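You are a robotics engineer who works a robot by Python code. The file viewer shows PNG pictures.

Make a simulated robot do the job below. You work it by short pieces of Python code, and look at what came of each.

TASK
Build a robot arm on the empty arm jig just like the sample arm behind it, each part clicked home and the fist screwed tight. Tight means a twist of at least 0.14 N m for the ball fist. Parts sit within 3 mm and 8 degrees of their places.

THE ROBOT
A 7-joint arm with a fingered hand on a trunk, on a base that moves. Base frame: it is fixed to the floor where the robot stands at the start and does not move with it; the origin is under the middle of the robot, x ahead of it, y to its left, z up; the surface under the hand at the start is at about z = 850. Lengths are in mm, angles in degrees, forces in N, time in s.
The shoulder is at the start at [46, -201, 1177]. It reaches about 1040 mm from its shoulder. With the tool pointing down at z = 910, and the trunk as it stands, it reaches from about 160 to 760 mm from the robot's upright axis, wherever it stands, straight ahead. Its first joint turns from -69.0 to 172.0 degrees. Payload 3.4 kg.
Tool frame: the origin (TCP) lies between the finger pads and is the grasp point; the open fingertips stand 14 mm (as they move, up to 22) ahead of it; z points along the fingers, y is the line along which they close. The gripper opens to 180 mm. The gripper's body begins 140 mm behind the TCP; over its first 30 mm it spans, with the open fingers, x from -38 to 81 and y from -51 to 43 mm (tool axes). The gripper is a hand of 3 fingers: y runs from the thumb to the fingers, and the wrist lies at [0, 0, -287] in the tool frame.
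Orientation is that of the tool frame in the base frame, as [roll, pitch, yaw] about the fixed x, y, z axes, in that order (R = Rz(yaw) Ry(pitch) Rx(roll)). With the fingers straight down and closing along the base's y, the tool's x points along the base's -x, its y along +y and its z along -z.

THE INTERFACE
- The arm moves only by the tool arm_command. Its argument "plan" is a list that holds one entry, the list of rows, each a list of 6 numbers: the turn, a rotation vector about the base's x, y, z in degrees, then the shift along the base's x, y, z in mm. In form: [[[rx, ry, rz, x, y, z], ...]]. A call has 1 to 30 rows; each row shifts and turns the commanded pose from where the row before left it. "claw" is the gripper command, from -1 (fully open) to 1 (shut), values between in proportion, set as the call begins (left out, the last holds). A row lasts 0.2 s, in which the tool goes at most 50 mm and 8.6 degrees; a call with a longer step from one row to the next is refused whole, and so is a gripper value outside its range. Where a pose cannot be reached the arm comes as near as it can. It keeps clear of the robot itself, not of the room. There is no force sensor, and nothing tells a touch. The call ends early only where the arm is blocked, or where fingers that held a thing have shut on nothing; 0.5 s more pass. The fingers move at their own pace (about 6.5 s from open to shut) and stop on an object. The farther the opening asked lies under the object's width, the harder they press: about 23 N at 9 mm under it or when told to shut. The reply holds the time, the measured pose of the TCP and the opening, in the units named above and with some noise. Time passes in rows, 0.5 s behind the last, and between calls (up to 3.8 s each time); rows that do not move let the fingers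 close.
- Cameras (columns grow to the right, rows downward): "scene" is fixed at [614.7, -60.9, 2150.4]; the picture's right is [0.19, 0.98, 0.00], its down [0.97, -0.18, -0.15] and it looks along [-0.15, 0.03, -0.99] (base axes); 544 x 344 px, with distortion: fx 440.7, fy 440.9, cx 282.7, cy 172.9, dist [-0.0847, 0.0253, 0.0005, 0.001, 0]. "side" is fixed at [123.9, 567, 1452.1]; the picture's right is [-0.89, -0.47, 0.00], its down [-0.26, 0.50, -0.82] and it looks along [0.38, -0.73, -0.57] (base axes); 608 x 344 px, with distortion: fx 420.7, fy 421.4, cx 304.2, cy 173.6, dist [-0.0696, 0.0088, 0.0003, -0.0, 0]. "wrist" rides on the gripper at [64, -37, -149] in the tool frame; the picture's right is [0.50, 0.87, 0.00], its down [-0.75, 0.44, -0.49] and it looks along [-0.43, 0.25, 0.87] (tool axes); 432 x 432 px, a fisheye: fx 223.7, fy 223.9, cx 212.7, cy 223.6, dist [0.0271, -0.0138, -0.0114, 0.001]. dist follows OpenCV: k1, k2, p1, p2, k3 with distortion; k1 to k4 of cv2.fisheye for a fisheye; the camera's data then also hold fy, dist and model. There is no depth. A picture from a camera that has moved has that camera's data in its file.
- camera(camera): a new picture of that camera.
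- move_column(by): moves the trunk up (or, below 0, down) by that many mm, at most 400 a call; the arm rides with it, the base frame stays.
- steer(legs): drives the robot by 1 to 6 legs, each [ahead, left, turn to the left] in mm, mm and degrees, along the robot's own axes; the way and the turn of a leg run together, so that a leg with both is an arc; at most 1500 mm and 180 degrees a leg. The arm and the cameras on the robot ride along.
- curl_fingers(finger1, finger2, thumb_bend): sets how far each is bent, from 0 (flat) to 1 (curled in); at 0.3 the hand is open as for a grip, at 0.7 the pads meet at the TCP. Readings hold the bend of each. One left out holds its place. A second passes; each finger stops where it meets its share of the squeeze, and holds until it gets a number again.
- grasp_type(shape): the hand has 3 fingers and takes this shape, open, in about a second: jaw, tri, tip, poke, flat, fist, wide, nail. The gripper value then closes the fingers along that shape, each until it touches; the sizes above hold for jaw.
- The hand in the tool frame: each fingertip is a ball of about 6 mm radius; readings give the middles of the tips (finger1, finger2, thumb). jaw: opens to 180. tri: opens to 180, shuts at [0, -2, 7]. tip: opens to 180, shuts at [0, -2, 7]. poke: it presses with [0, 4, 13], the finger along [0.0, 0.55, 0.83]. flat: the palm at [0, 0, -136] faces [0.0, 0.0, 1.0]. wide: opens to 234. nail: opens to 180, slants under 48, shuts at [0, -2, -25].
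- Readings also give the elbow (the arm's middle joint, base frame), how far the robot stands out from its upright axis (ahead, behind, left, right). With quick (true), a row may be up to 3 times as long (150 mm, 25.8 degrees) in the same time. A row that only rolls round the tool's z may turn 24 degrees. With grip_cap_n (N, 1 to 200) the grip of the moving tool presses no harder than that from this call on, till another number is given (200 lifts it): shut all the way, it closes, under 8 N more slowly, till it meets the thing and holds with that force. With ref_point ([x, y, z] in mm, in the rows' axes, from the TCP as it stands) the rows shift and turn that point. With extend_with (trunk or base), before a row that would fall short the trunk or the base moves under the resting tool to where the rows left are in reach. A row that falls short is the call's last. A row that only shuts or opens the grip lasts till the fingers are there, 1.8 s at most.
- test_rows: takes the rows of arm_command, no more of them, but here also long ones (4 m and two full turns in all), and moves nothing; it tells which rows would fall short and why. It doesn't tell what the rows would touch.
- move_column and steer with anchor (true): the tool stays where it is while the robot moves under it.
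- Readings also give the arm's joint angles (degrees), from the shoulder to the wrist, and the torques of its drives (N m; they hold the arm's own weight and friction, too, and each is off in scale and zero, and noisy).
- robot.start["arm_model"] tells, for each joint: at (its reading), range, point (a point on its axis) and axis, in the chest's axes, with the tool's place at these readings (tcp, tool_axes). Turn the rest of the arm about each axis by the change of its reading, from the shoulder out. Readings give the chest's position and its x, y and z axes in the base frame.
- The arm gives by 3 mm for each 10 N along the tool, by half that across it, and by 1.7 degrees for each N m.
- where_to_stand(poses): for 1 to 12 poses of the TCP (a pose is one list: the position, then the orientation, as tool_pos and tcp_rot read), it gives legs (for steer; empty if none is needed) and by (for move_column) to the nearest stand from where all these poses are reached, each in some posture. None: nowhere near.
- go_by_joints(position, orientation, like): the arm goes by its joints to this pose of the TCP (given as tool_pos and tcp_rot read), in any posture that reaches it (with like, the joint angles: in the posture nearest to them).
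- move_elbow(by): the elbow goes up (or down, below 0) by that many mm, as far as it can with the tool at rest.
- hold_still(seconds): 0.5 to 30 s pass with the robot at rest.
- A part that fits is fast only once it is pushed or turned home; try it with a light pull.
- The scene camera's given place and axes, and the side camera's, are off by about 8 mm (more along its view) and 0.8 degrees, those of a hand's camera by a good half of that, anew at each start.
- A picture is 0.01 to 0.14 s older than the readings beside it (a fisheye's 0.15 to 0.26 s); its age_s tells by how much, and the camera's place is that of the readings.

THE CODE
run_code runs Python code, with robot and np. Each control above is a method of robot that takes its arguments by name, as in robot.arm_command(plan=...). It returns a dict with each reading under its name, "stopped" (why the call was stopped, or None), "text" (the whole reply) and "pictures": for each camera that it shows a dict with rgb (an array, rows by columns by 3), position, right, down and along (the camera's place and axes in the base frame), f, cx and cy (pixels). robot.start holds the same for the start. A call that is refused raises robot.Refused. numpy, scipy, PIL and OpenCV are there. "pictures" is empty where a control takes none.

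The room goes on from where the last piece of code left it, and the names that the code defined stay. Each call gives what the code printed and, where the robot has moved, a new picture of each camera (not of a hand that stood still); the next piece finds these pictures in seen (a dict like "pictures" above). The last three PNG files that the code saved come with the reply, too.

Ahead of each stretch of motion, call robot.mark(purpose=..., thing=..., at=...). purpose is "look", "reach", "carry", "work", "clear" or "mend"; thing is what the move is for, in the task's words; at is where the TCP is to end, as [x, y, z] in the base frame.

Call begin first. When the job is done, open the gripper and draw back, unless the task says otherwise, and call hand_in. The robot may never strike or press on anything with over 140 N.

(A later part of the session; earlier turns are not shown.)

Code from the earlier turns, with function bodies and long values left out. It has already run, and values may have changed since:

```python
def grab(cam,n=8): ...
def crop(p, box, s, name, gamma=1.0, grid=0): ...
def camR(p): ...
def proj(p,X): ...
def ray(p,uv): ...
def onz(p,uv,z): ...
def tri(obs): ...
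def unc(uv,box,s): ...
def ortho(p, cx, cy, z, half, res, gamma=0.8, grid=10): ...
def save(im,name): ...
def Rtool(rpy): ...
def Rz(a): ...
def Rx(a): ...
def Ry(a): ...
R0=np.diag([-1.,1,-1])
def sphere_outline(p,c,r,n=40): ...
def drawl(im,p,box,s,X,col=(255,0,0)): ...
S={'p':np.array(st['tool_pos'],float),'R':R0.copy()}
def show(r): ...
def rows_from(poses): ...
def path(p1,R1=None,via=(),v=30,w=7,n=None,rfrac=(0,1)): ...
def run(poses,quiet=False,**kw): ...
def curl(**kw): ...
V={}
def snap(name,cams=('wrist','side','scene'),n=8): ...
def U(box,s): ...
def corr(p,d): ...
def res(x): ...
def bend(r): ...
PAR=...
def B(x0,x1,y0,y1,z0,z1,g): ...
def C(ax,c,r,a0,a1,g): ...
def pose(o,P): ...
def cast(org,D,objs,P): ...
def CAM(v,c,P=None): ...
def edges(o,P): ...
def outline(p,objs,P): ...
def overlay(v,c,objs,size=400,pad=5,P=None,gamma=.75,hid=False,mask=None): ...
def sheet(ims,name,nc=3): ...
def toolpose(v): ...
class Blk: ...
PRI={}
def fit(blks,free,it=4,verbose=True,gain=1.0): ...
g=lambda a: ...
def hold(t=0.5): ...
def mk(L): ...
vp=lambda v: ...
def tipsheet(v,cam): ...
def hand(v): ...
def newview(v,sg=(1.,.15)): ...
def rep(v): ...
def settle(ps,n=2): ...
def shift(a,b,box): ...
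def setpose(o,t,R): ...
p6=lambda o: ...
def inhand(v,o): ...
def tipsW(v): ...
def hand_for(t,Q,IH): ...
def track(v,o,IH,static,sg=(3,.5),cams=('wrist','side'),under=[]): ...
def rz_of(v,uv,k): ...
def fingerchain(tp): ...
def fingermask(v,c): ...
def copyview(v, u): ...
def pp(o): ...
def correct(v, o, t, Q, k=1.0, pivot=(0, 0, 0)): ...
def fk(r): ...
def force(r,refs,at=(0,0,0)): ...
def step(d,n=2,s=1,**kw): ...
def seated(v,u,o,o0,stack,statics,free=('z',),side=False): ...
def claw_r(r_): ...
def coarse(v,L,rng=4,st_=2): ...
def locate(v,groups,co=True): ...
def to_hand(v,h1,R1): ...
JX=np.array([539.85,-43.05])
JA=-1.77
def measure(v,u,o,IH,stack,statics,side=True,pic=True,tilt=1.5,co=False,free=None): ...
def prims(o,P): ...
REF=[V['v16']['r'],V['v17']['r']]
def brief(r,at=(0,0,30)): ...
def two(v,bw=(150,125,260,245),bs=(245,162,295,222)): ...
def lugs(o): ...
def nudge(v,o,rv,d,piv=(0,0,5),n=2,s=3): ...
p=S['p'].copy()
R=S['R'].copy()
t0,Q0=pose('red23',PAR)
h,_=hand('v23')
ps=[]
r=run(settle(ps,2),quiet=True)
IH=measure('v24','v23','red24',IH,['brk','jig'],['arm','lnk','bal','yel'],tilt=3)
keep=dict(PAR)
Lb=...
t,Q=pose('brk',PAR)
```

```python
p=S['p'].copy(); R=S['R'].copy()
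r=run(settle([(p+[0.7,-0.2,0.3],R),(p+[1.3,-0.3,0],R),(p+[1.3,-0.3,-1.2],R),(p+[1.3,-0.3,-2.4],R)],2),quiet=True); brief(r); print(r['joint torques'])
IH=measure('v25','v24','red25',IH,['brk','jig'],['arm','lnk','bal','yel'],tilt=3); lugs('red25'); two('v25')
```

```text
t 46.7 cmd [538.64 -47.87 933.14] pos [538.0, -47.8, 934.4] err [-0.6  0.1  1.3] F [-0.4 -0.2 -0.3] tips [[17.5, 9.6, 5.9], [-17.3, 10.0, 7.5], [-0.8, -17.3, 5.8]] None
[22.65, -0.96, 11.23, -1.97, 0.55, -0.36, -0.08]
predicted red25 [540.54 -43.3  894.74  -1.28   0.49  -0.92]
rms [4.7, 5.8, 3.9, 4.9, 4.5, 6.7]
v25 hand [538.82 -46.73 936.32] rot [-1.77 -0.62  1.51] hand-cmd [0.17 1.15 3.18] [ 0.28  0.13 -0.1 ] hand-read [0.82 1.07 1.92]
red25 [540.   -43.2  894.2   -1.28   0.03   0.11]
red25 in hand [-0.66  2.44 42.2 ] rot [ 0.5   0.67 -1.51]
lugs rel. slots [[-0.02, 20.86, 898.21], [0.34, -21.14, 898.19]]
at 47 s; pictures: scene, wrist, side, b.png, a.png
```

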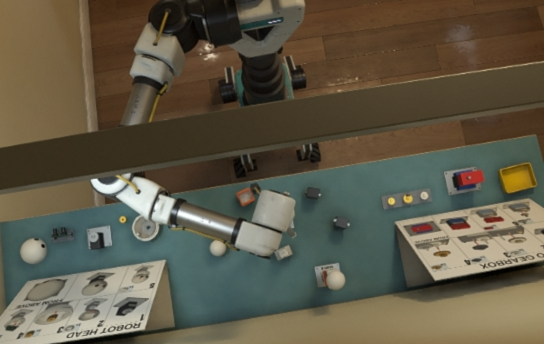

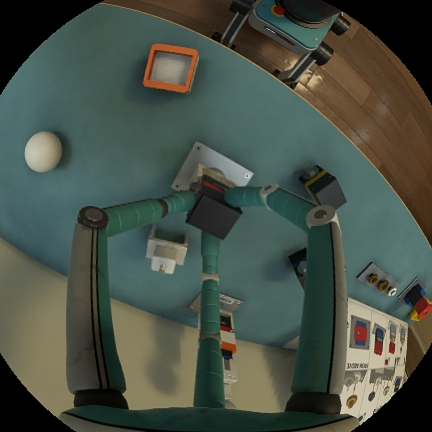

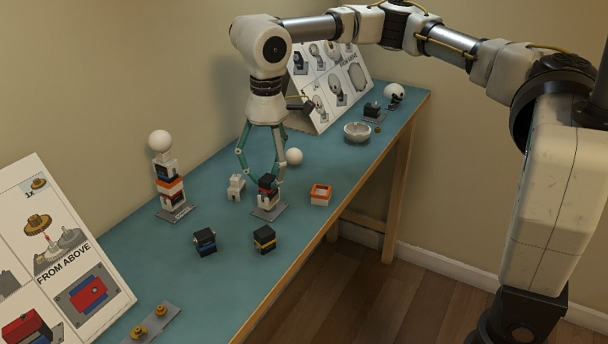

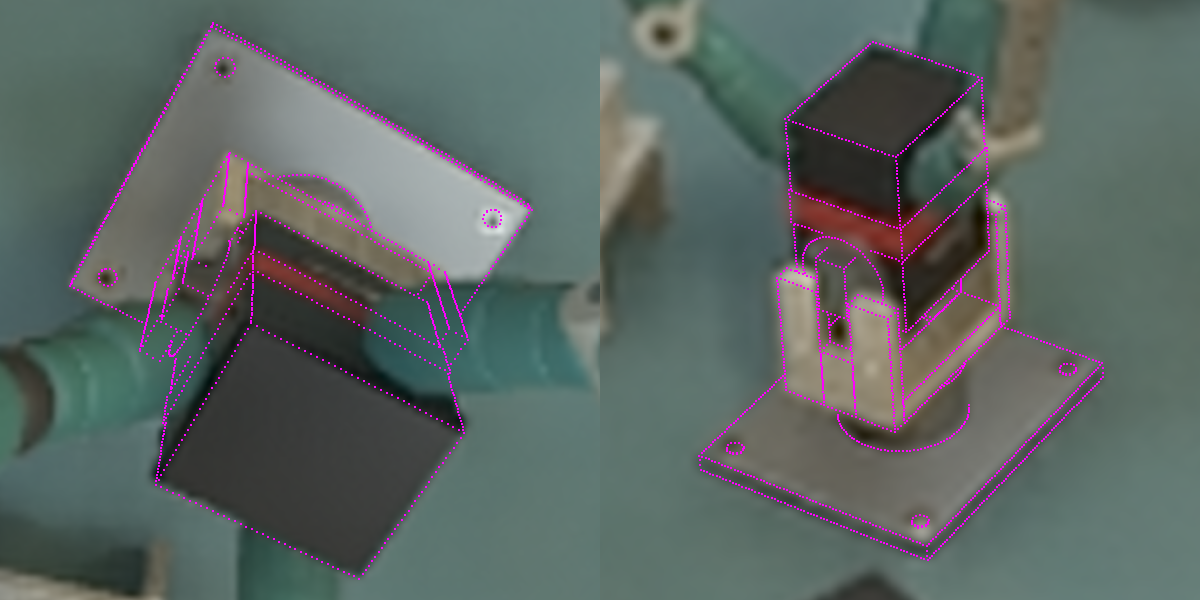

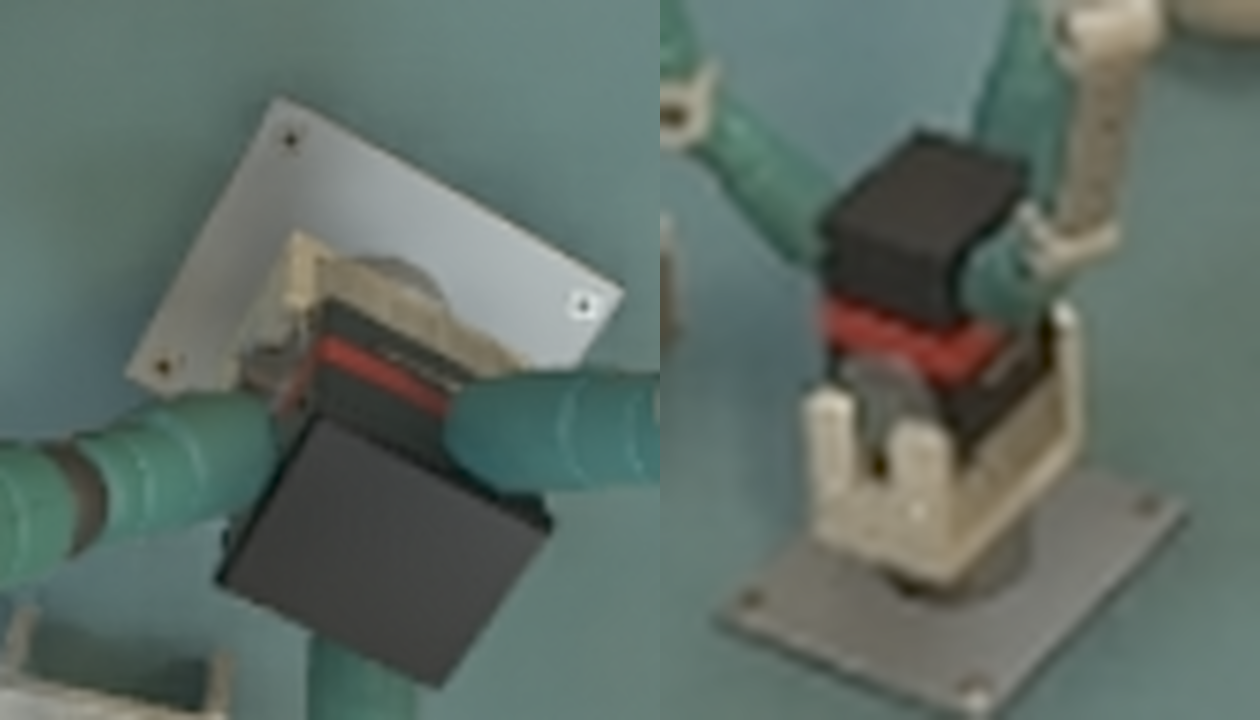

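```python
r=step([0,-.2,-11.5],n=4,s=0)
for k in range(3):
    r=step([0,0,-2.5],n=1,s=0)
    if force(r,REF)[2]>12: break
IH=measure('v26','v25','red26',IH,['brk','jig'],['arm','lnk','bal','yel'],tilt=3); lugs('red26'); two('v26')
```

```text
t 47.9 cmd [538.64 -48.07 921.64] pos [538.9, -48.3, 923.8] err [ 0.3 -0.2  2.2] F [0.1 0.  2.7] tips [[17.5, 9.6, 5.9], [-17.3, 10.0, 7.5], [-0.8, -17.3, 5.8]] None
t 48.4 cmd [538.64 -48.07 919.14] pos [537.0, -47.0, 923.3] err [-1.6  1.1  4.2] F [ 1.5 -0.6  6. ] tips [[17.5, 9.6, 5.9], [-17.3, 10.0, 7.5], [-0.8, -17.3, 5.8]] None
t 48.9 cmd [538.64 -48.07 916.64] pos [538.5, -47.2, 920.9] err [-0.1  0.9  4.3] F [ 1.2  0.  10.3] tips [[17.5, 9.6, 5.9], [-17.2, 11.0, 6.3], [-0.8, -17.3, 5.8]] None
t 49.3 cmd [538.64 -48.07 914.14] pos [538.7, -47.0, 920.5] err [0.1 1.1 6.4] F [-0.3 -1.  12.6] tips [[17.5, 9.6, 5.9], [-17.2, 10.3, 5.6], [-0.8, -17.3, 5.8]] None
predicted red26 [539.72 -43.38 881.73  -1.22   0.11  -0.01]
rms [5.5, 5.7, 3.7, 5.1, 4.6, 6.3]
v26 hand [538.48 -46.96 923.92] rot [-1.71 -0.71  1.61] hand-cmd [-0.16  1.11  9.78] [ 0.38  0.04 -0.04] hand-read [-0.22  0.04  3.42]
red26 [539.84 -43.38 883.32  -1.89  -0.57   0.18]
red26 in hand [-0.79  2.46 40.7 ] rot [-0.16  0.82 -2.21]
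lugs rel. slots [[0.06, 20.71, 887.11], [-0.03, -21.29, 887.53]]
at 49 s; pictures: scene, wrist, side, b.png, a.png
```

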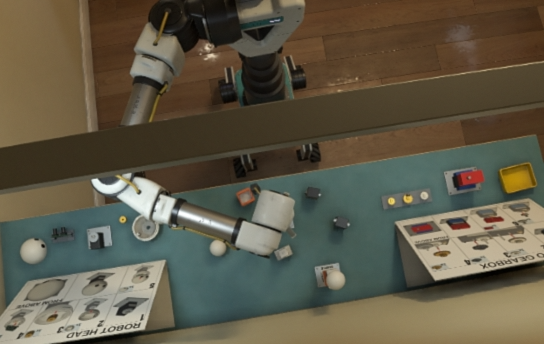

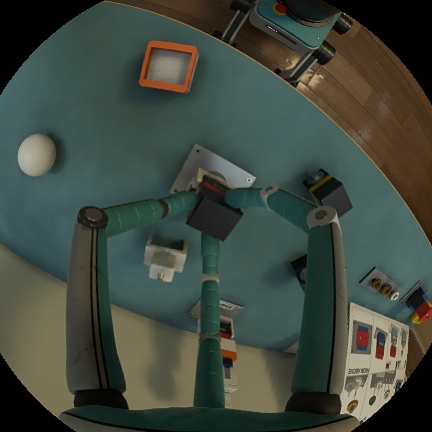

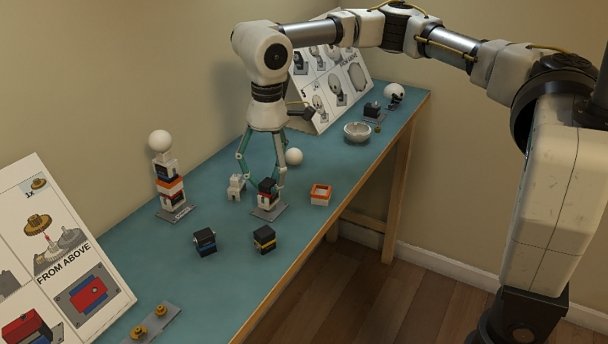

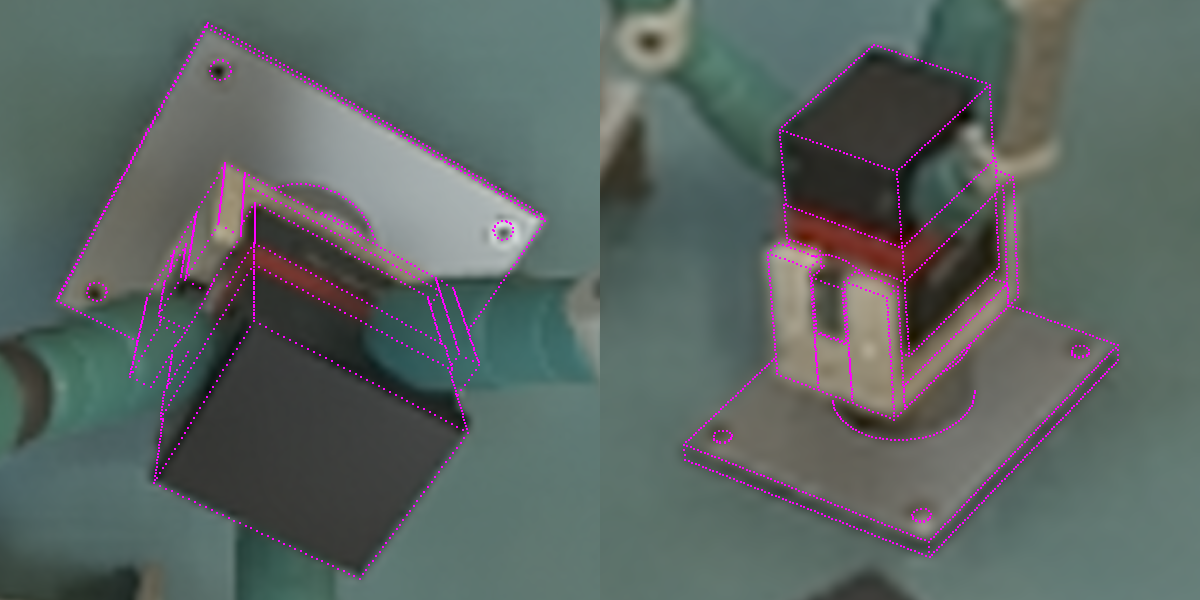

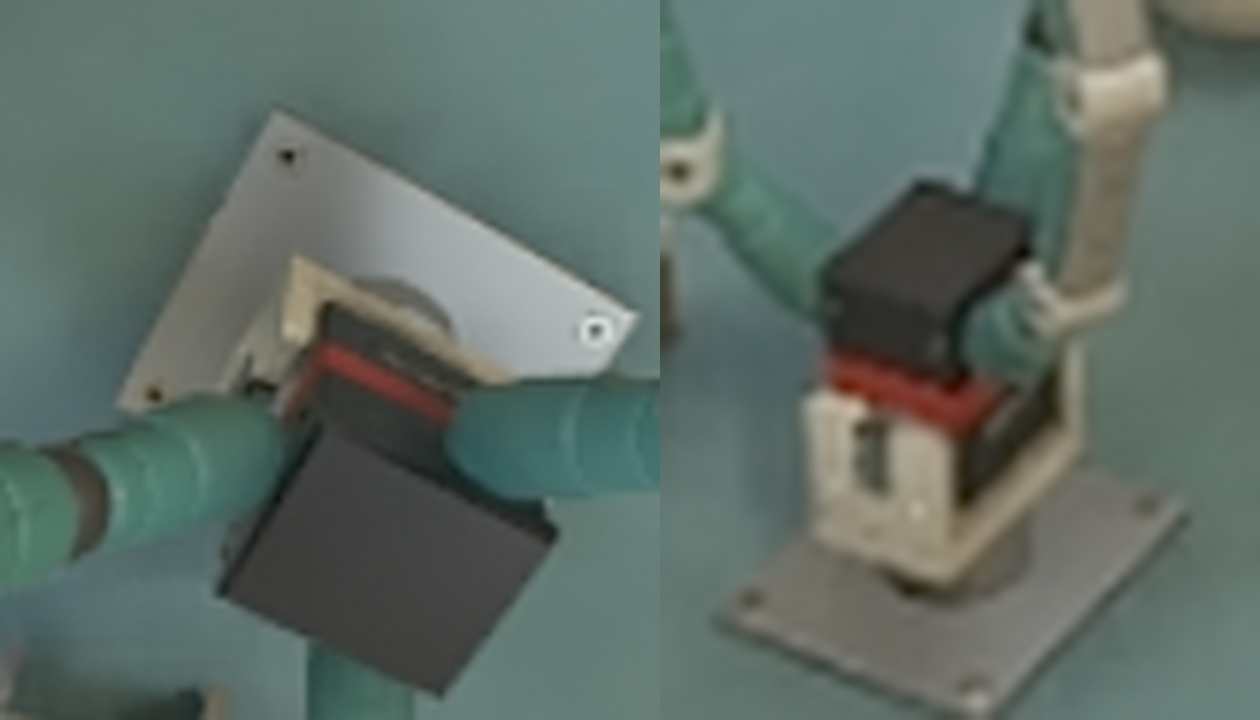

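```python
r=step([0,0,11],n=4,s=1)
IH=measure('v27','v26','red27',IH,['brk','jig'],['arm','lnk','bal','yel'],tilt=3); lugs('red27')
```

```text
t 50.4 cmd [538.64 -48.07 925.14] pos [538.2, -47.9, 923.1] err [-0.4  0.2 -2. ] F [-0.1  1.  -6.2] tips [[17.5, 9.6, 5.9], [-17.0, 10.4, 6.4], [-0.8, -17.3, 5.8]] None
predicted red27 [539.63 -43.78 884.11  -1.86  -0.69   0.23]
rms [5.3, 5.6, 3.9, 4.7, 4.5, 6.3]
v27 hand [538.3  -47.3  924.77] rot [-1.67 -0.66  1.53] hand-cmd [-0.34  0.77 -0.37] [ 0.29  0.09 -0.  ] hand-read [0.1  0.6  1.67]
red27 [539.86 -43.43 883.11  -2.1   -0.66   0.22]
red27 in hand [-1.    2.79 41.77] rot [-0.4   0.81 -2.21]
lugs rel. slots [[0.15, 20.67, 886.86], [-0.09, -21.33, 887.35]]
at 50 s; pictures: scene, wrist, side, b.png
```

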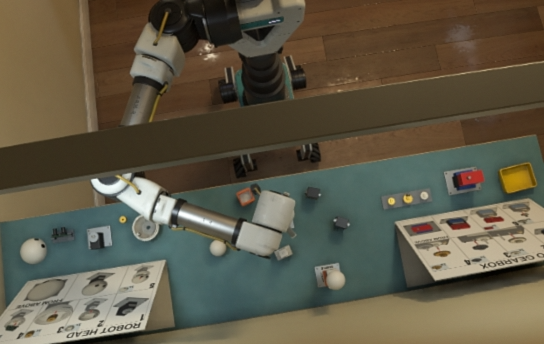

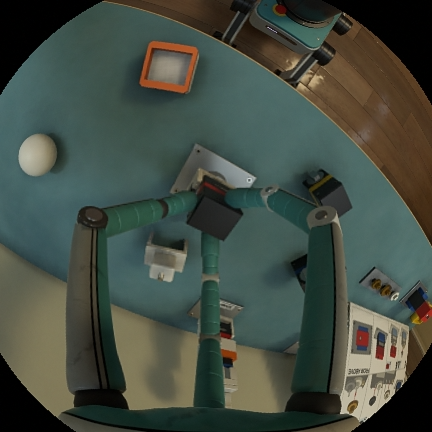

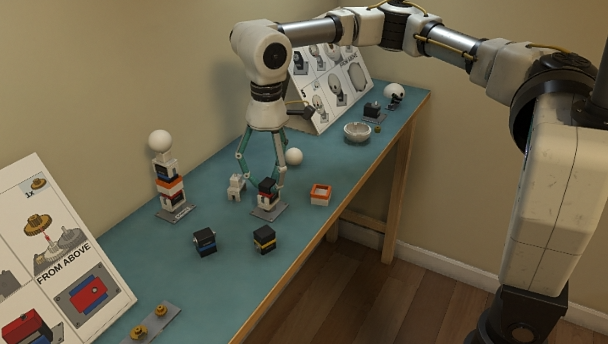

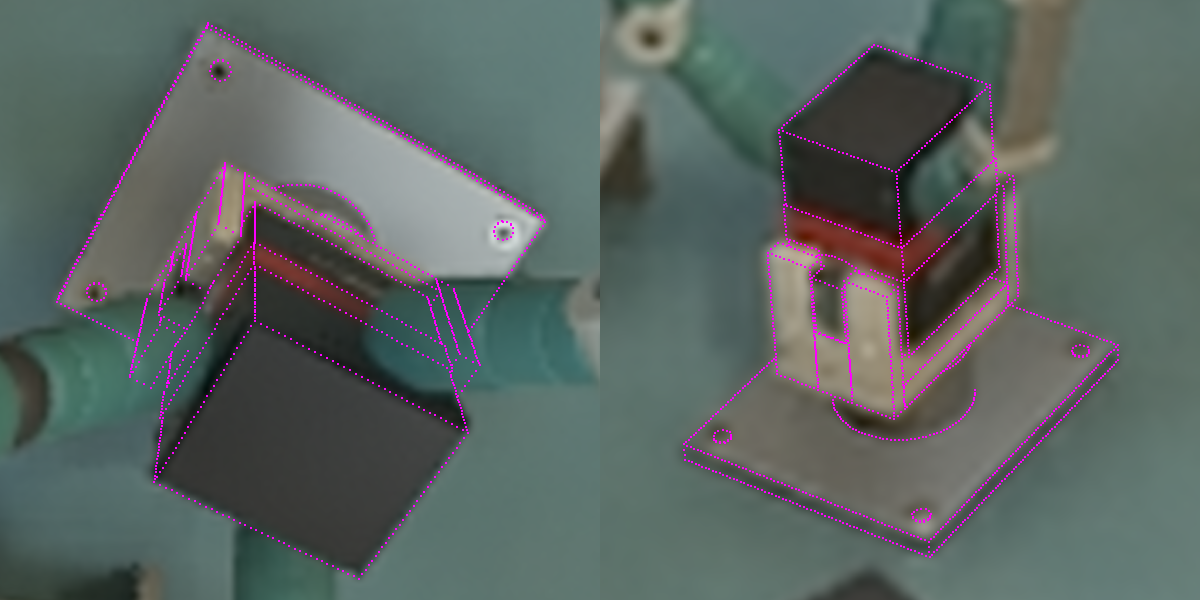

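```python
setpose('red0',*pose('red',PAR)); setpose('red',[539.85,-43.1,883.2],Rz(JA))
robot.mark(purpose='clear',thing='red servo',at=[535,-50,965])
r=run([(S['p'].copy(),S['R'])],claw=claw_r(29),quiet=True); brief(r)
assert r['finger_gap']>42
Rg=Rz(PAR['lnk_a'])@R0; goal=np.array([PAR['lnk_x'],PAR['lnk_y'],PAR['zt']+13.5+7])-4*Rg[:,1]
robot.mark(purpose='reach',thing='orange and white link',at=goal.tolist())
tgt=goal+[0,0,38]-[1,1.5,3]
r=run(settle(path(tgt,Rg,via=[S['p']+[0,0,30],S['p']+[0,0,42],tgt+[10,10,50]],v=22,rfrac=(.2,1)),3),claw=claw_r(38))
newview('v28'); copyview('v28','v27'); L28=locate('v28',['lnk','yel','bal','arm',['red','brk','jig']]); inhand('v28','lnk')
sheet([overlay('v28','wrist',o) for o in [['lnk'],['red','brk','jig'],['bal']]],'a.png')
```

```text
t 51.8 cmd [538.64 -48.07 925.14] pos [538.6, -47.8, 924.9] err [-0.   0.3 -0.2] F [-0.  -0.1  0.9] tips [[26.4, 14.9, 6.4], [-25.6, 15.1, 7.5], [0.2, -29.2, 7.3]] None
t 54.5 stop None pos [454.5, -133.4, 910.1] rot [179.9, 0.0, -165.8] err [-1.6  1.9  2. ] rerr [ 0.1   0.02 -0.11]
   gap 64.9 bend [0.56, 0.56, 0.56] tips [[32.9, 19.1, 7.5], [-32.6, 20.4, 6.5], [0.0, -37.9, 7.1]]
   q [96.6, 47.7, -88.6, 112.1, -88.2, 92.0, 140.2] tau [18.41, -0.14, 10.11, -2.27, 0.51, -0.21, 0.01] elbow [328.4, -464.0, 1186.4] base [-0.9, 2.1, 0.2]
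[5.1, 5.5, 15.7, 6.0, 5.5]
v28 hand [ 456.29 -132.84  911.47] rot [14.21  0.17  0.13] hand-cmd [0.19 2.44 3.33] [ 0.13  0.17 -0.1 ] hand-read [1.79 0.56 1.37]
lnk in hand [-0.69  2.71 58.83] rot [ 0.1  -0.14 -0.17]
at 55 s; pictures: scene, wrist, side, a.png
```

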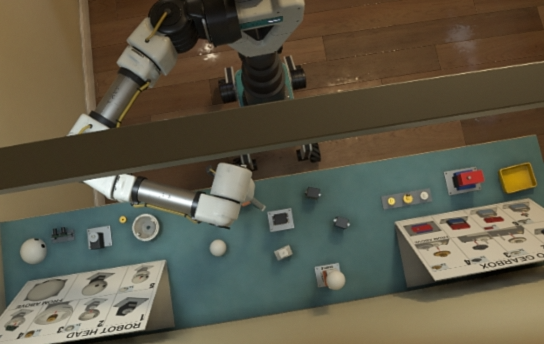

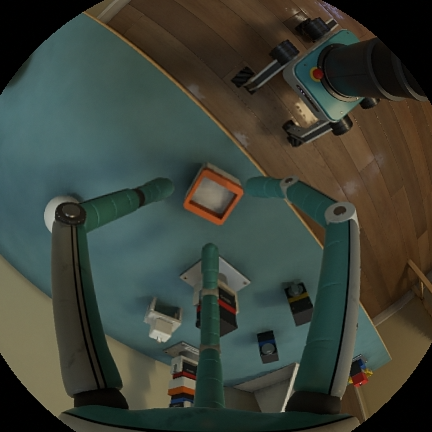

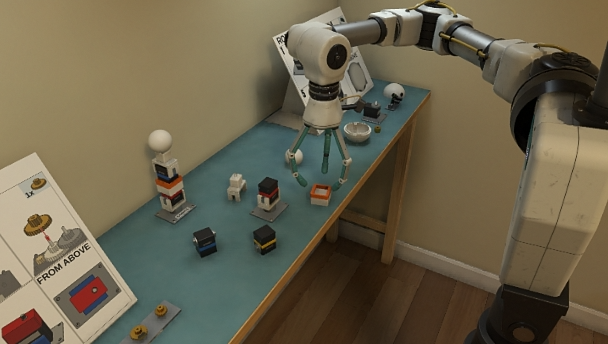

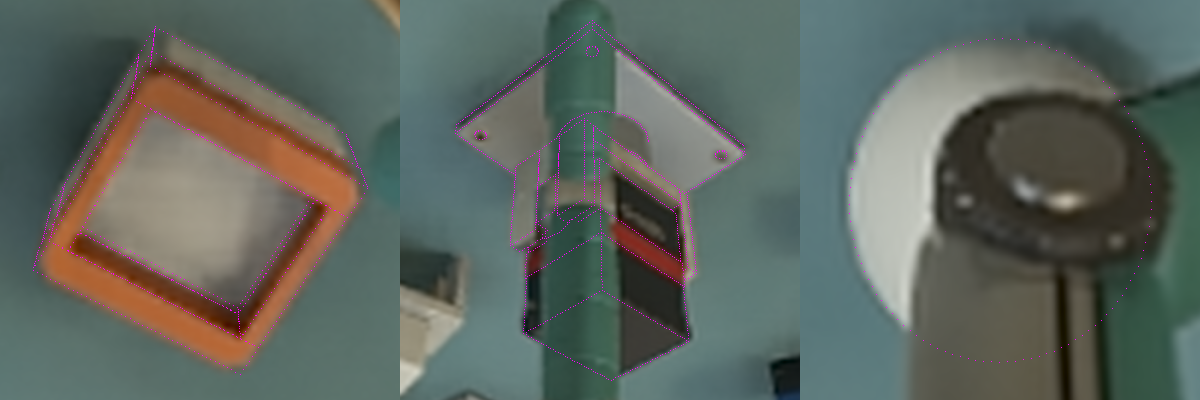

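```python
tgt,R=to_hand('v28',goal,Rg)
r=run(settle(path(tgt,R,v=12),2))
newview('v29'); copyview('v29','v28'); L29=locate('v29',['lnk','yel','blu','arm',['red','brk','jig']],False); IH=inhand('v29','lnk')
b=Blk('v29','wrist',['lnk']); b.lin(PAR,[])
if np.abs(IH[0]-[0,4,20.5]).max()<2.2 and b.rms<7:
    r=run([(S['p'].copy(),S['R'])],claw=1,grip_cap_n=16)
    IH=measure('v30','v29','lnk30',IH,[],['yel','blu','arm'],tilt=3)
    crop(V['v30']['wrist'],(150,150,280,270),8,'a.png',.7)
```

```text
t 56.0 stop None pos [457.4, -136.9, 871.1] rot [179.9, 0.0, -165.8] err [ 0.5 -0.7  1.3] rerr [ 0.23  0.2  -0.22]
   gap 64.9 bend [0.56, 0.56, 0.56] tips [[32.9, 19.1, 7.5], [-32.6, 20.4, 6.5], [0.0, -37.9, 7.1]]
   q [94.3, 48.1, -91.5, 111.8, -91.4, 88.3, 139.5] tau [18.32, 0.01, 10.55, -1.3, 0.38, -0.27, -0.01] elbow [328.3, -469.2, 1174.3] base [-0.9, 2.1, 0.2]
[5.3, 5.0, 7.6, 7.2, 6.1]
v29 hand [ 458.5  -135.94  873.94] rot [14.24  0.23  0.15] hand-cmd [1.6  0.28 4.13] [ 0.28  0.41 -0.18] hand-read [1.1  0.96 2.84]
lnk in hand [ 0.77  6.36 21.33] rot [ 0.07 -0.19 -0.2 ]
at 56 s; pictures: scene, wrist, side
```

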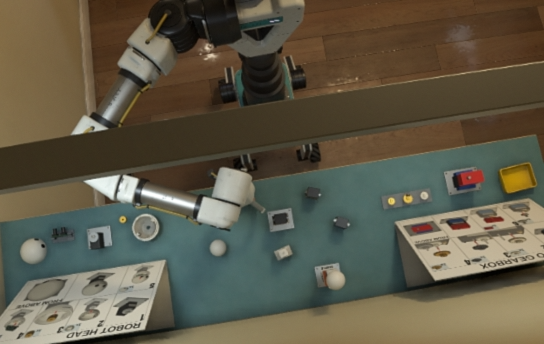

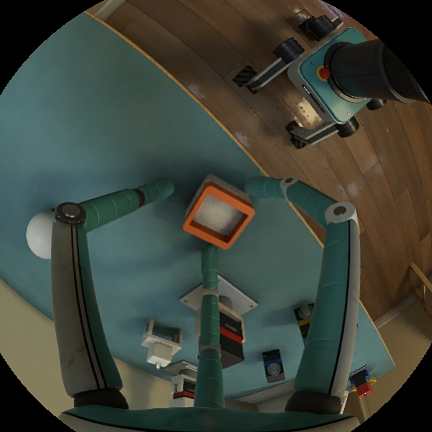

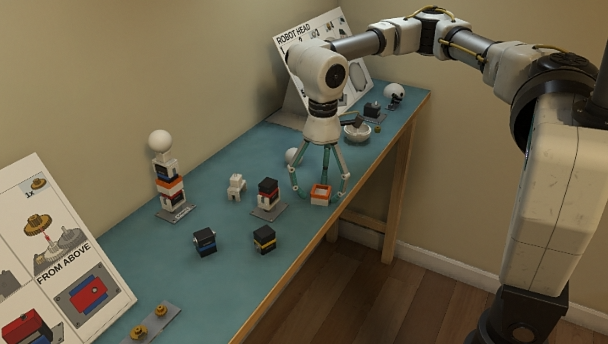

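```python
r=run([(S['p'].copy(),S['R'])],claw=1,grip_cap_n=16)
IH=measure('v30','v29','lnk30',IH,[],['yel','blu','arm'],tilt=3)
crop(V['v30']['wrist'],(150,150,280,270),8,'a.png',.7)
```

```text
t 59.3 stop None pos [457.4, -136.8, 871.3] rot [179.9, 0.0, -165.8] err [ 0.5 -0.6  1.5] rerr [ 0.23  0.2  -0.22]
   gap 21.5 bend [0.61, 0.61, 0.73] tips [[24.6, 12.5, 6.1], [-24.8, 13.1, 6.0], [-0.2, 0.8, 5.2]]
   q [94.3, 48.1, -91.5, 111.8, -91.3, 88.3, 139.5] tau [18.11, -0.02, 10.01, -2.22, 0.56, -0.23, 0.01] elbow [328.3, -469.2, 1174.3] base [-0.9, 2.1, 0.2]
predicted lnk30 [ 456.35 -129.77  852.35   14.33    0.07   -0.08]
rms [7.7, 7.4, 8.3, 10.4]
v30 hand [ 459.   -135.84  873.26] rot [14.3   0.09  0.26] hand-cmd [2.09 0.38 3.45] [ 0.39  0.26 -0.12] hand-read [1.6  0.96 1.96]
lnk30 [ 454.21 -130.73  856.61   16.18    1.23   -2.92]
lnk30 in hand [ 3.37  6.06 16.68] rot [ 1.89 -3.15  0.19]
at 59 s; pictures: scene, wrist, side, b.png, a.png
```

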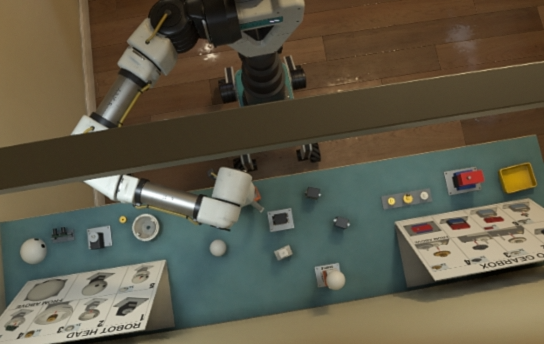

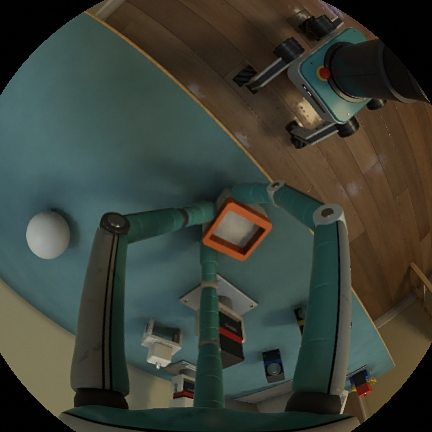

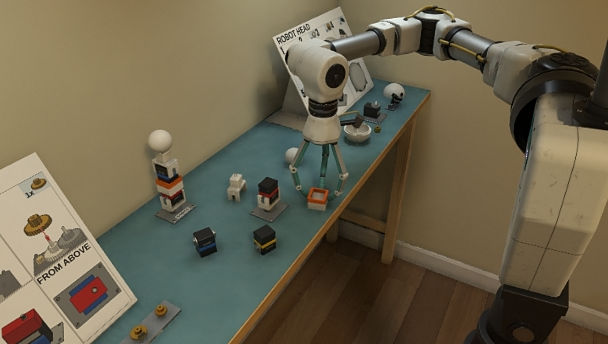

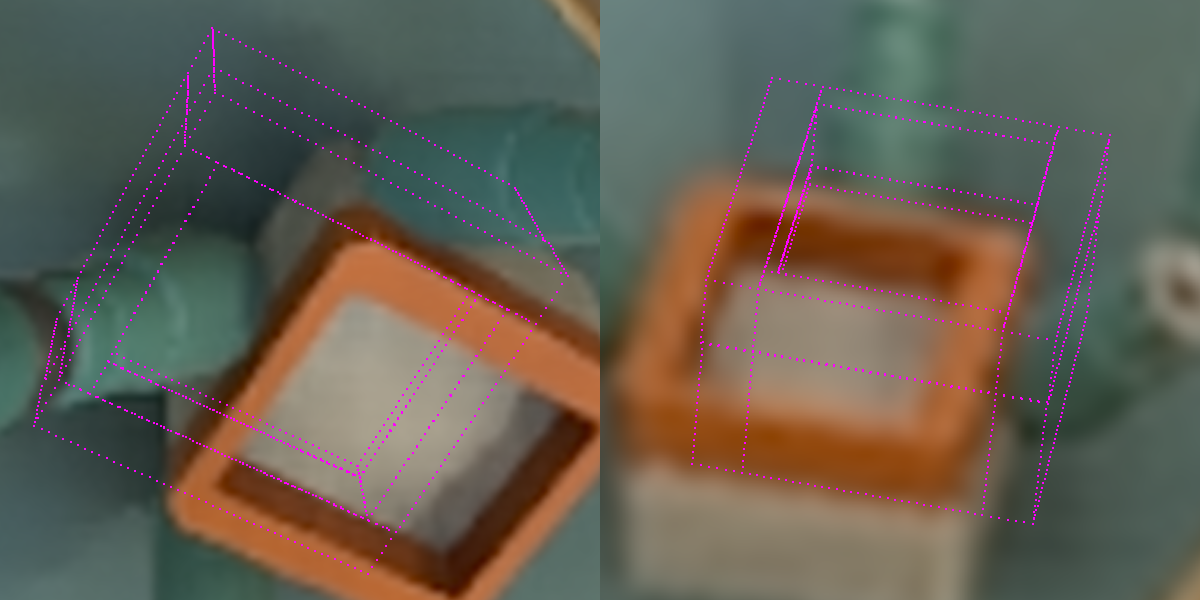

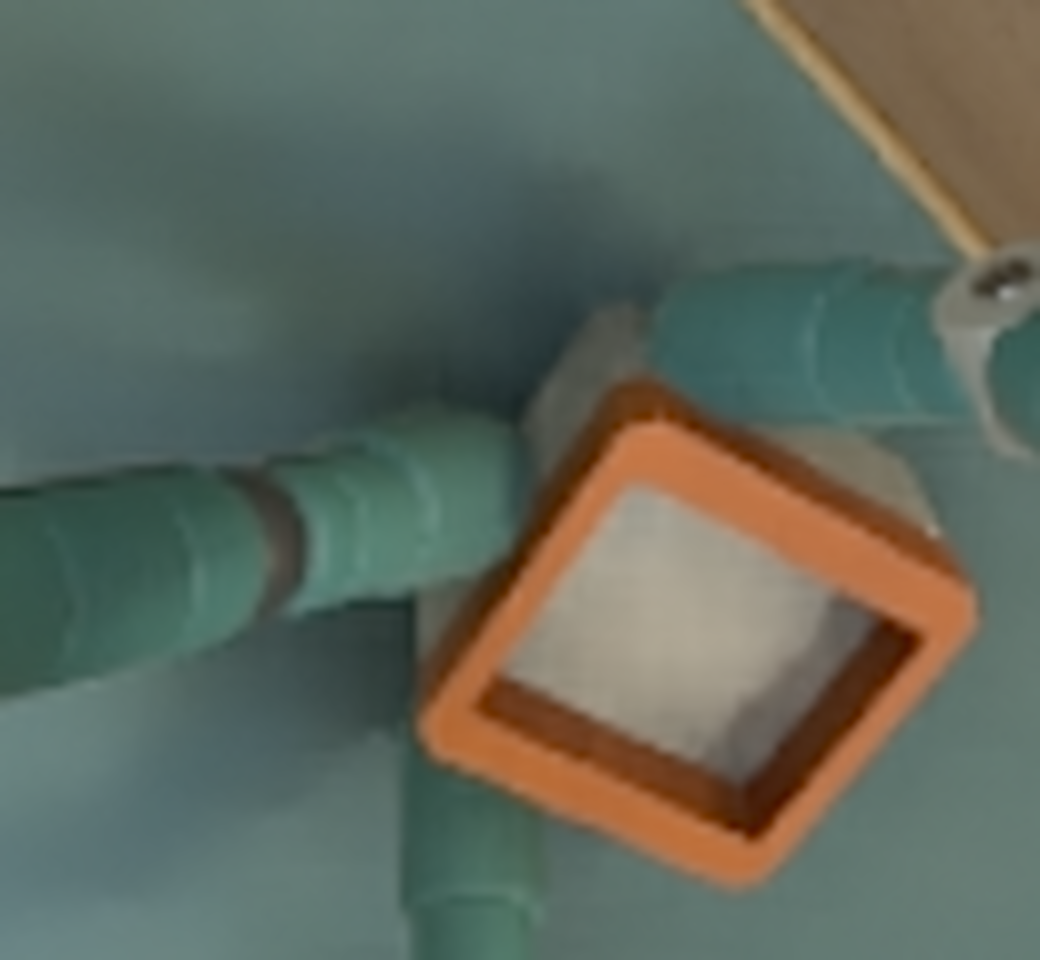

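```python
h,R=hand('v30'); setpose('lnk30',h+R@[0,25.5,20.6],Rz(14))
for n in p6('lnk30'): PRI.pop(n,None)
for k in range(3): bl=mk([('v30','wrist',['lnk30']),('v30','side',['lnk30'])]); fit(bl,p6('lnk30'),it=8,gain=1.3,verbose=False)
print([b.rms for b in bl]); pp('lnk30'); inhand('v30','lnk30')
assert bl[0].rms<7
robot.mark(purpose='mend',thing='orange and white link',at=[PAR['lnk30_x'],PAR['lnk30_y'],873])
r=curl(finger1=bend(37),finger2=bend(37),thumb_bend=bend(32))
Rg=Rz(PAR['lnk30_a'])@R0
tgt,R=to_hand('v30',[PAR['lnk30_x'],PAR['lnk30_y'],873.3],Rg)
r=run(settle(path(tgt,R,v=12),2))
setpose('lnk0',*pose('lnk',PAR)); setpose('lnk31',[PAR['lnk30_x'],PAR['lnk30_y'],PAR['zt']],Rz(PAR['lnk30_a']))
newview('v31'); copyview('v31','v30'); L31=locate('v31',['yel','blu','arm','bal',['red','brk','jig']],False)
fit(mk(L31+[('v31','wrist',['lnk31']),('v31','side',['lnk31'])]),vp('v31')+['lnk31_x','lnk31_y','lnk31_a'],it=10,gain=1.3,verbose=False); pp('lnk31'); IH=inhand('v31','lnk31')
sheet([overlay('v30','wrist',['lnk30']),overlay('v31','wrist',['lnk31']),overlay('v31','side',['lnk31'])],'a.png')
```

```text
[np.float64(5.446402018082388), np.float64(5.706748477074297)]
lnk30 [ 455.01 -112.59  853.34   13.32   -2.33   -0.63]
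lnk30 in hand [-1.88 23.43 20.03] rot [-0.99 -0.06 -2.68]
t 60.7 stop None pos [457.3, -136.9, 871.2] rot [179.9, 0.0, -165.8] err [ 0.4 -0.7  1.4] rerr [ 0.23  0.2  -0.22]
   gap 46.7 bend [0.56, 0.56, 0.58] tips [[32.6, 19.0, 7.3], [-32.6, 19.3, 7.0], [-0.1, -33.4, 6.8]]
   q [94.3, 48.1, -91.5, 111.8, -91.3, 88.3, 139.6] tau [18.46, -1.23, 9.68, -1.38, 0.41, -0.29, 0.06] elbow [328.3, -469.2, 1174.3] base [-0.9, 2.1, 0.2]
t 62.0 stop None pos [453.7, -112.4, 870.8] rot [-179.4, 0.2, -166.2] err [0.8 0.6 0.9] rerr [-0.14 -0.08  0.37]
   gap 46.8 bend [0.56, 0.56, 0.58] tips [[32.6, 19.0, 7.3], [-32.6, 19.3, 7.0], [-0.1, -33.4, 6.8]]
   q [94.2, 44.3, -91.4, 111.8, -92.0, 88.8, 143.8] tau [17.67, -1.26, 10.12, -1.18, 0.61, -0.18, -0.01] elbow [344.3, -449.4, 1173.8] base [-0.9, 2.1, 0.2]
[5.9, 7.2, 6.5, 4.4, 5.7]
v31 hand [ 454.39 -113.22  873.31] rot [13.77 -0.21 -0.46] hand-cmd [ 1.47 -0.25  3.46] [-0.06  0.05  0.34] hand-read [ 0.69 -0.82  2.51]
lnk31 [ 454.46 -112.36  852.64   13.58    0.      0.  ]
lnk31 in hand [-0.26  1.08 20.69] rot [-0.22  0.08  0.48]
at 62 s; pictures: scene, wrist, side, a.png
```

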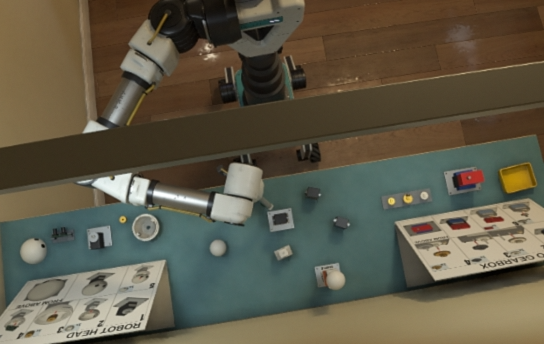

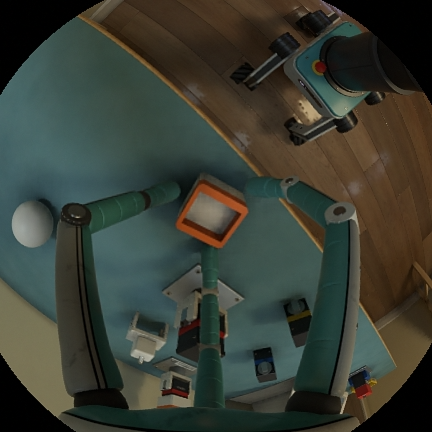

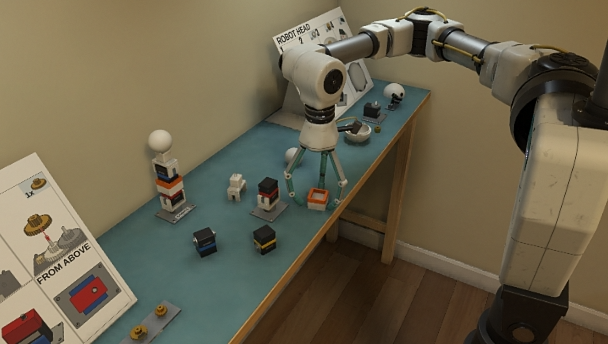

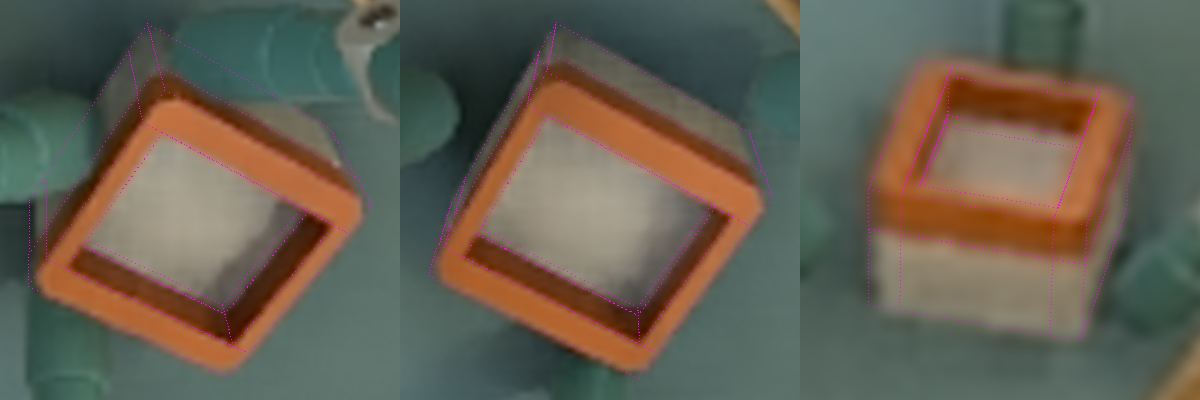

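```python
r=curl(finger1=0.8,finger2=0.8,thumb_bend=bend(17))
IH0=(np.array([0,20.3+5+r['fingertips'][2][1],20.7]),IH[1])
IH=measure('v32','v31','lnk32',IH0,[],['yel','blu','arm','bal'],tilt=3)
crop(V['v32']['wrist'],(150,150,280,270),8,'a.png',.7)
```

```text
t 63.2 stop None pos [453.8, -112.4, 870.7] rot [-179.4, 0.2, -166.2] err [0.9 0.6 0.8] rerr [-0.14 -0.08  0.37]
   gap 29.6 bend [0.6, 0.6, 0.64] tips [[25.1, 16.4, 6.1], [-25.2, 14.9, 7.0], [-0.3, -21.9, 8.0]]
   q [94.2, 44.4, -91.4, 111.8, -92.0, 88.8, 143.8] tau [19.0, -0.21, 10.58, -1.6, 0.62, -0.15, -0.07] elbow [341.0, -444.4, 1171.1] base [-0.9, 2.1, 0.2]
predicted lnk32 [ 454.28 -109.82  852.78   13.69    0.11    0.14]
rms [5.4, 7.8, 7.1, 4.0, 5.1, 4.9]
v32 hand [ 455.03 -112.82  873.44] rot [13.87 -0.09 -0.36] hand-cmd [2.12 0.16 3.59] [0.04 0.16 0.43] hand-read [ 1.23 -0.42  2.74]
lnk32 [ 456.25 -110.71  852.8    12.34    1.91    0.05]
lnk32 in hand [-1.68  1.89 20.62] rot [-1.52 -0.4   2.23]
at 63 s; pictures: scene, wrist, side, b.png, a.png
```

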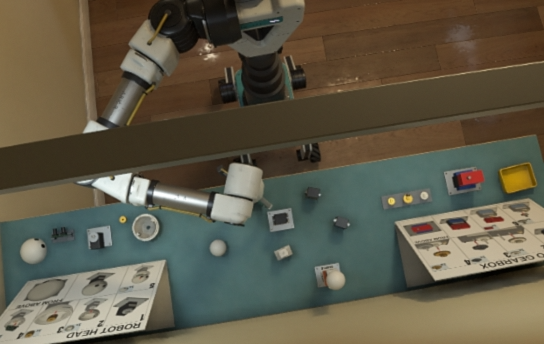

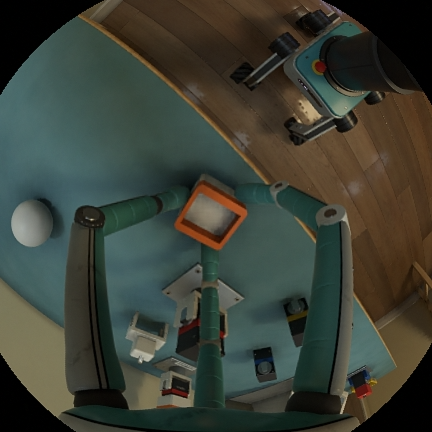

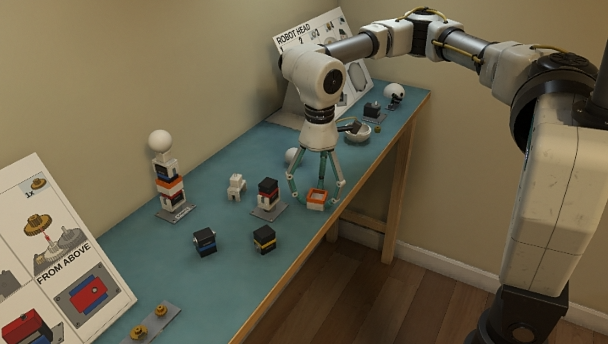

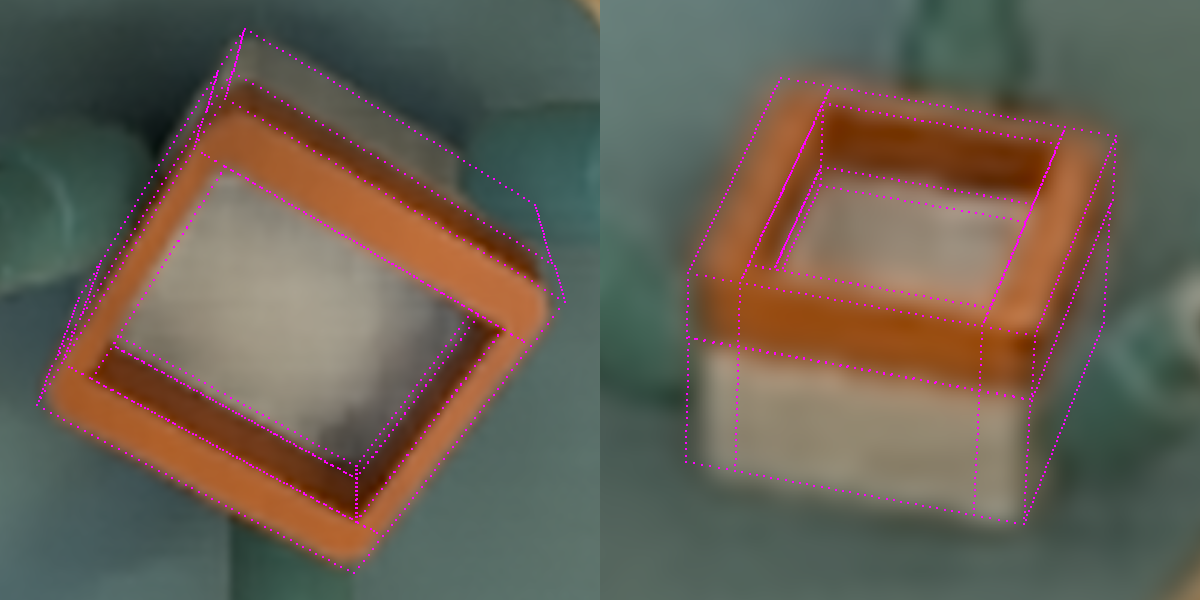

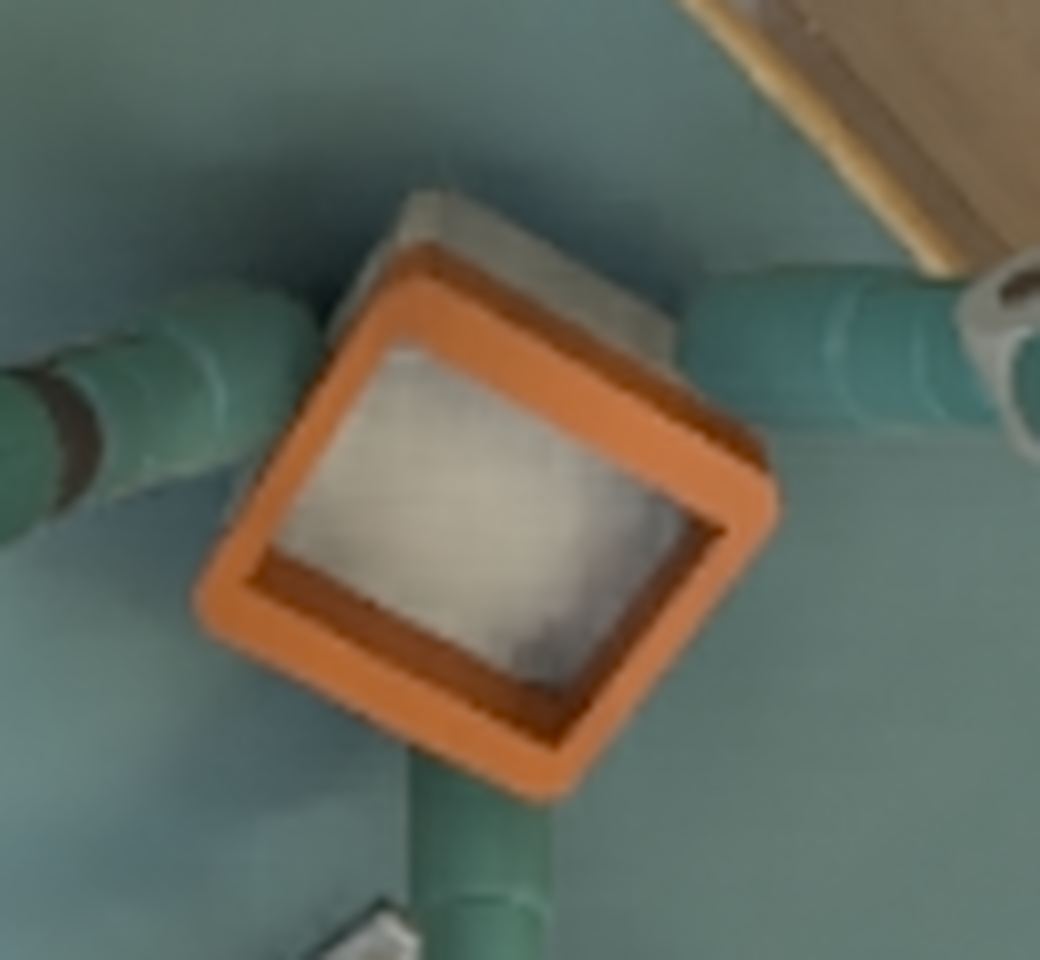

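```python
prims2=prims; PAR['lnk_c']=3.
def prims(o,P):
    if o[:3]!='lnk': return prims2(o,P)
    d={n[4:]:v for n,v in P.items() if n.startswith('lnk_')}; o_=[]; px,py=d['px']/2,d['py']/2; c=min(d['c'],3.3)
    for g_,x,y,z0,z1 in [(0,d['X']/2-d['o'],d['Y']/2-d['o'],0,d['h']),(1,d['X']/2,d['Y']/2,d['h'],d['H'])]:
        o_+=[B(-x,-px,-y+c,y-c,z0,z1,g_),B(px,x,-y+c,y-c,z0,z1,g_),B(-x+c,x-c,-y,-py,z0,z1,g_),B(-x+c,x-c,py,y,z0,z1,g_)]
        for a in (-1,1):
            for b in (-1,1): o_+=[C(2,(a*(x-c),b*(y-c)),c,z0,z1-.01,5+g_)]
    e=.02; z0,z1=d['H']-d['d'],d['H']
    o_+=[B(-px,-px+e,-py,py,z0,z1-e,4),B(px-e,px,-py,py,z0,z1-e,4),B(-px,px,-py,-py+e,z0,z1-e,4),B(-px,px,py-e,py,z0,z1-e,4)]
    return o_+[B(-px,px,-py,py,13,d['H']-d['d'],2)]
PAR['lnk_d']=9.3
Ll=[(v,'wrist',['lnk0']) for v in ['v1','v2','v5','v11','v16','v28','v29']]+[('v31','wrist',['lnk31']),('v31','side',['lnk31']),('v13','side',['lnk0'])]
fit(mk(Ll),['lnk_'+k for k in 'X Y o H h px py d c'.split()]+[o+k for o in ['lnk0_','lnk31_'] for k in 'xya'],it=8,gain=1.2)
fit(mk(V['v32']['L']),p6('lnk32'),it=8,gain=1.2,verbose=False); pp('lnk32'); IH=inhand('v32','lnk32')
h,R=hand_for([*JX,936.5],Rz(JA+90),IH); print(h)
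tgt=h-[0,0.8,3.2]
robot.mark(purpose='carry',thing='orange and white link',at=(h-[0,0,21]).tolist())
r=run(settle(path(tgt,R,via=[S['p']+[0,0,110],tgt+[0,0,26]],v=20,rfrac=(.1,.9)),3))
ST=['red','brk','jig']
IH=measure('v33','v25','lnk33',IH,ST,['arm','yel','blu'],co=True,tilt=3); two('v33',(160,140,270,260),(243,158,293,218))
```

```text
step 0.02 rms [4.8, 4.8, 5.4, 5.1, 5.1, 4.6, 4.6, 4.6, 5.3, 5.7]
lnk_X=41.04(0.03)  lnk_Y=40.96(0.03)  lnk_o=-0.05(0.03)  lnk_H=27.32(0.03)  lnk_h=18.52(0.09)  lnk_px=28.55(0.03)  lnk_py=33.99(0.04)  lnk_d=9.36(0.04)  lnk_c=3.16(0.07)  lnk0_x=456.11(0.01)  lnk0_y=-129.94(0.01)  lnk0_a=14.29(0.04)  lnk31_x=454.48(0.02)  lnk31_y=-112.37(0.02)  lnk31_a=13.64(0.07)
lnk32 [ 456.15 -110.84  852.93   12.38    1.85    0.17]
lnk32 in hand [-1.56  1.78 20.5 ] rot [-1.48 -0.27  2.2 ]
[540.84 -44.52 957.06]
t 67.3 stop None pos [540.8, -44.6, 954.2] rot [-178.0, -0.2, -90.1] err [-0.   0.7  0.3] rerr [0.07 0.2  0.19]
   gap 24.2 bend [0.61, 0.61, 0.65] tips [[26.1, 10.9, 6.3], [-23.7, 10.6, 6.3], [-0.7, -19.9, 8.3]]
   q [99.6, 30.4, -85.9, 92.4, -87.9, 95.5, 62.5] tau [21.81, 0.41, 10.54, -2.72, 0.54, -0.2, 0.05] elbow [390.4, -368.4, 1205.8] base [-0.9, 2.1, 0.2]
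predicted lnk33 [541.79 -43.03 936.41  88.43  -0.12   0.13]
rms [5.0, 6.9, 6.7, 10.3, 8.8]
v33 hand [542.61 -44.45 957.25] rot [89.88 -2.15 -0.46] hand-cmd [1.77 0.87 3.39] [-0.18  0.05  0.17] hand-read [1.81 0.15 3.05]
lnk33 [543.3  -43.13 937.44  90.02  -0.77  -6.49]
lnk33 in hand [-1.48  0.05 19.81] rot [ 0.14  0.3  -4.34]
at 67 s; pictures: scene, wrist, side, b.png, a.png
```

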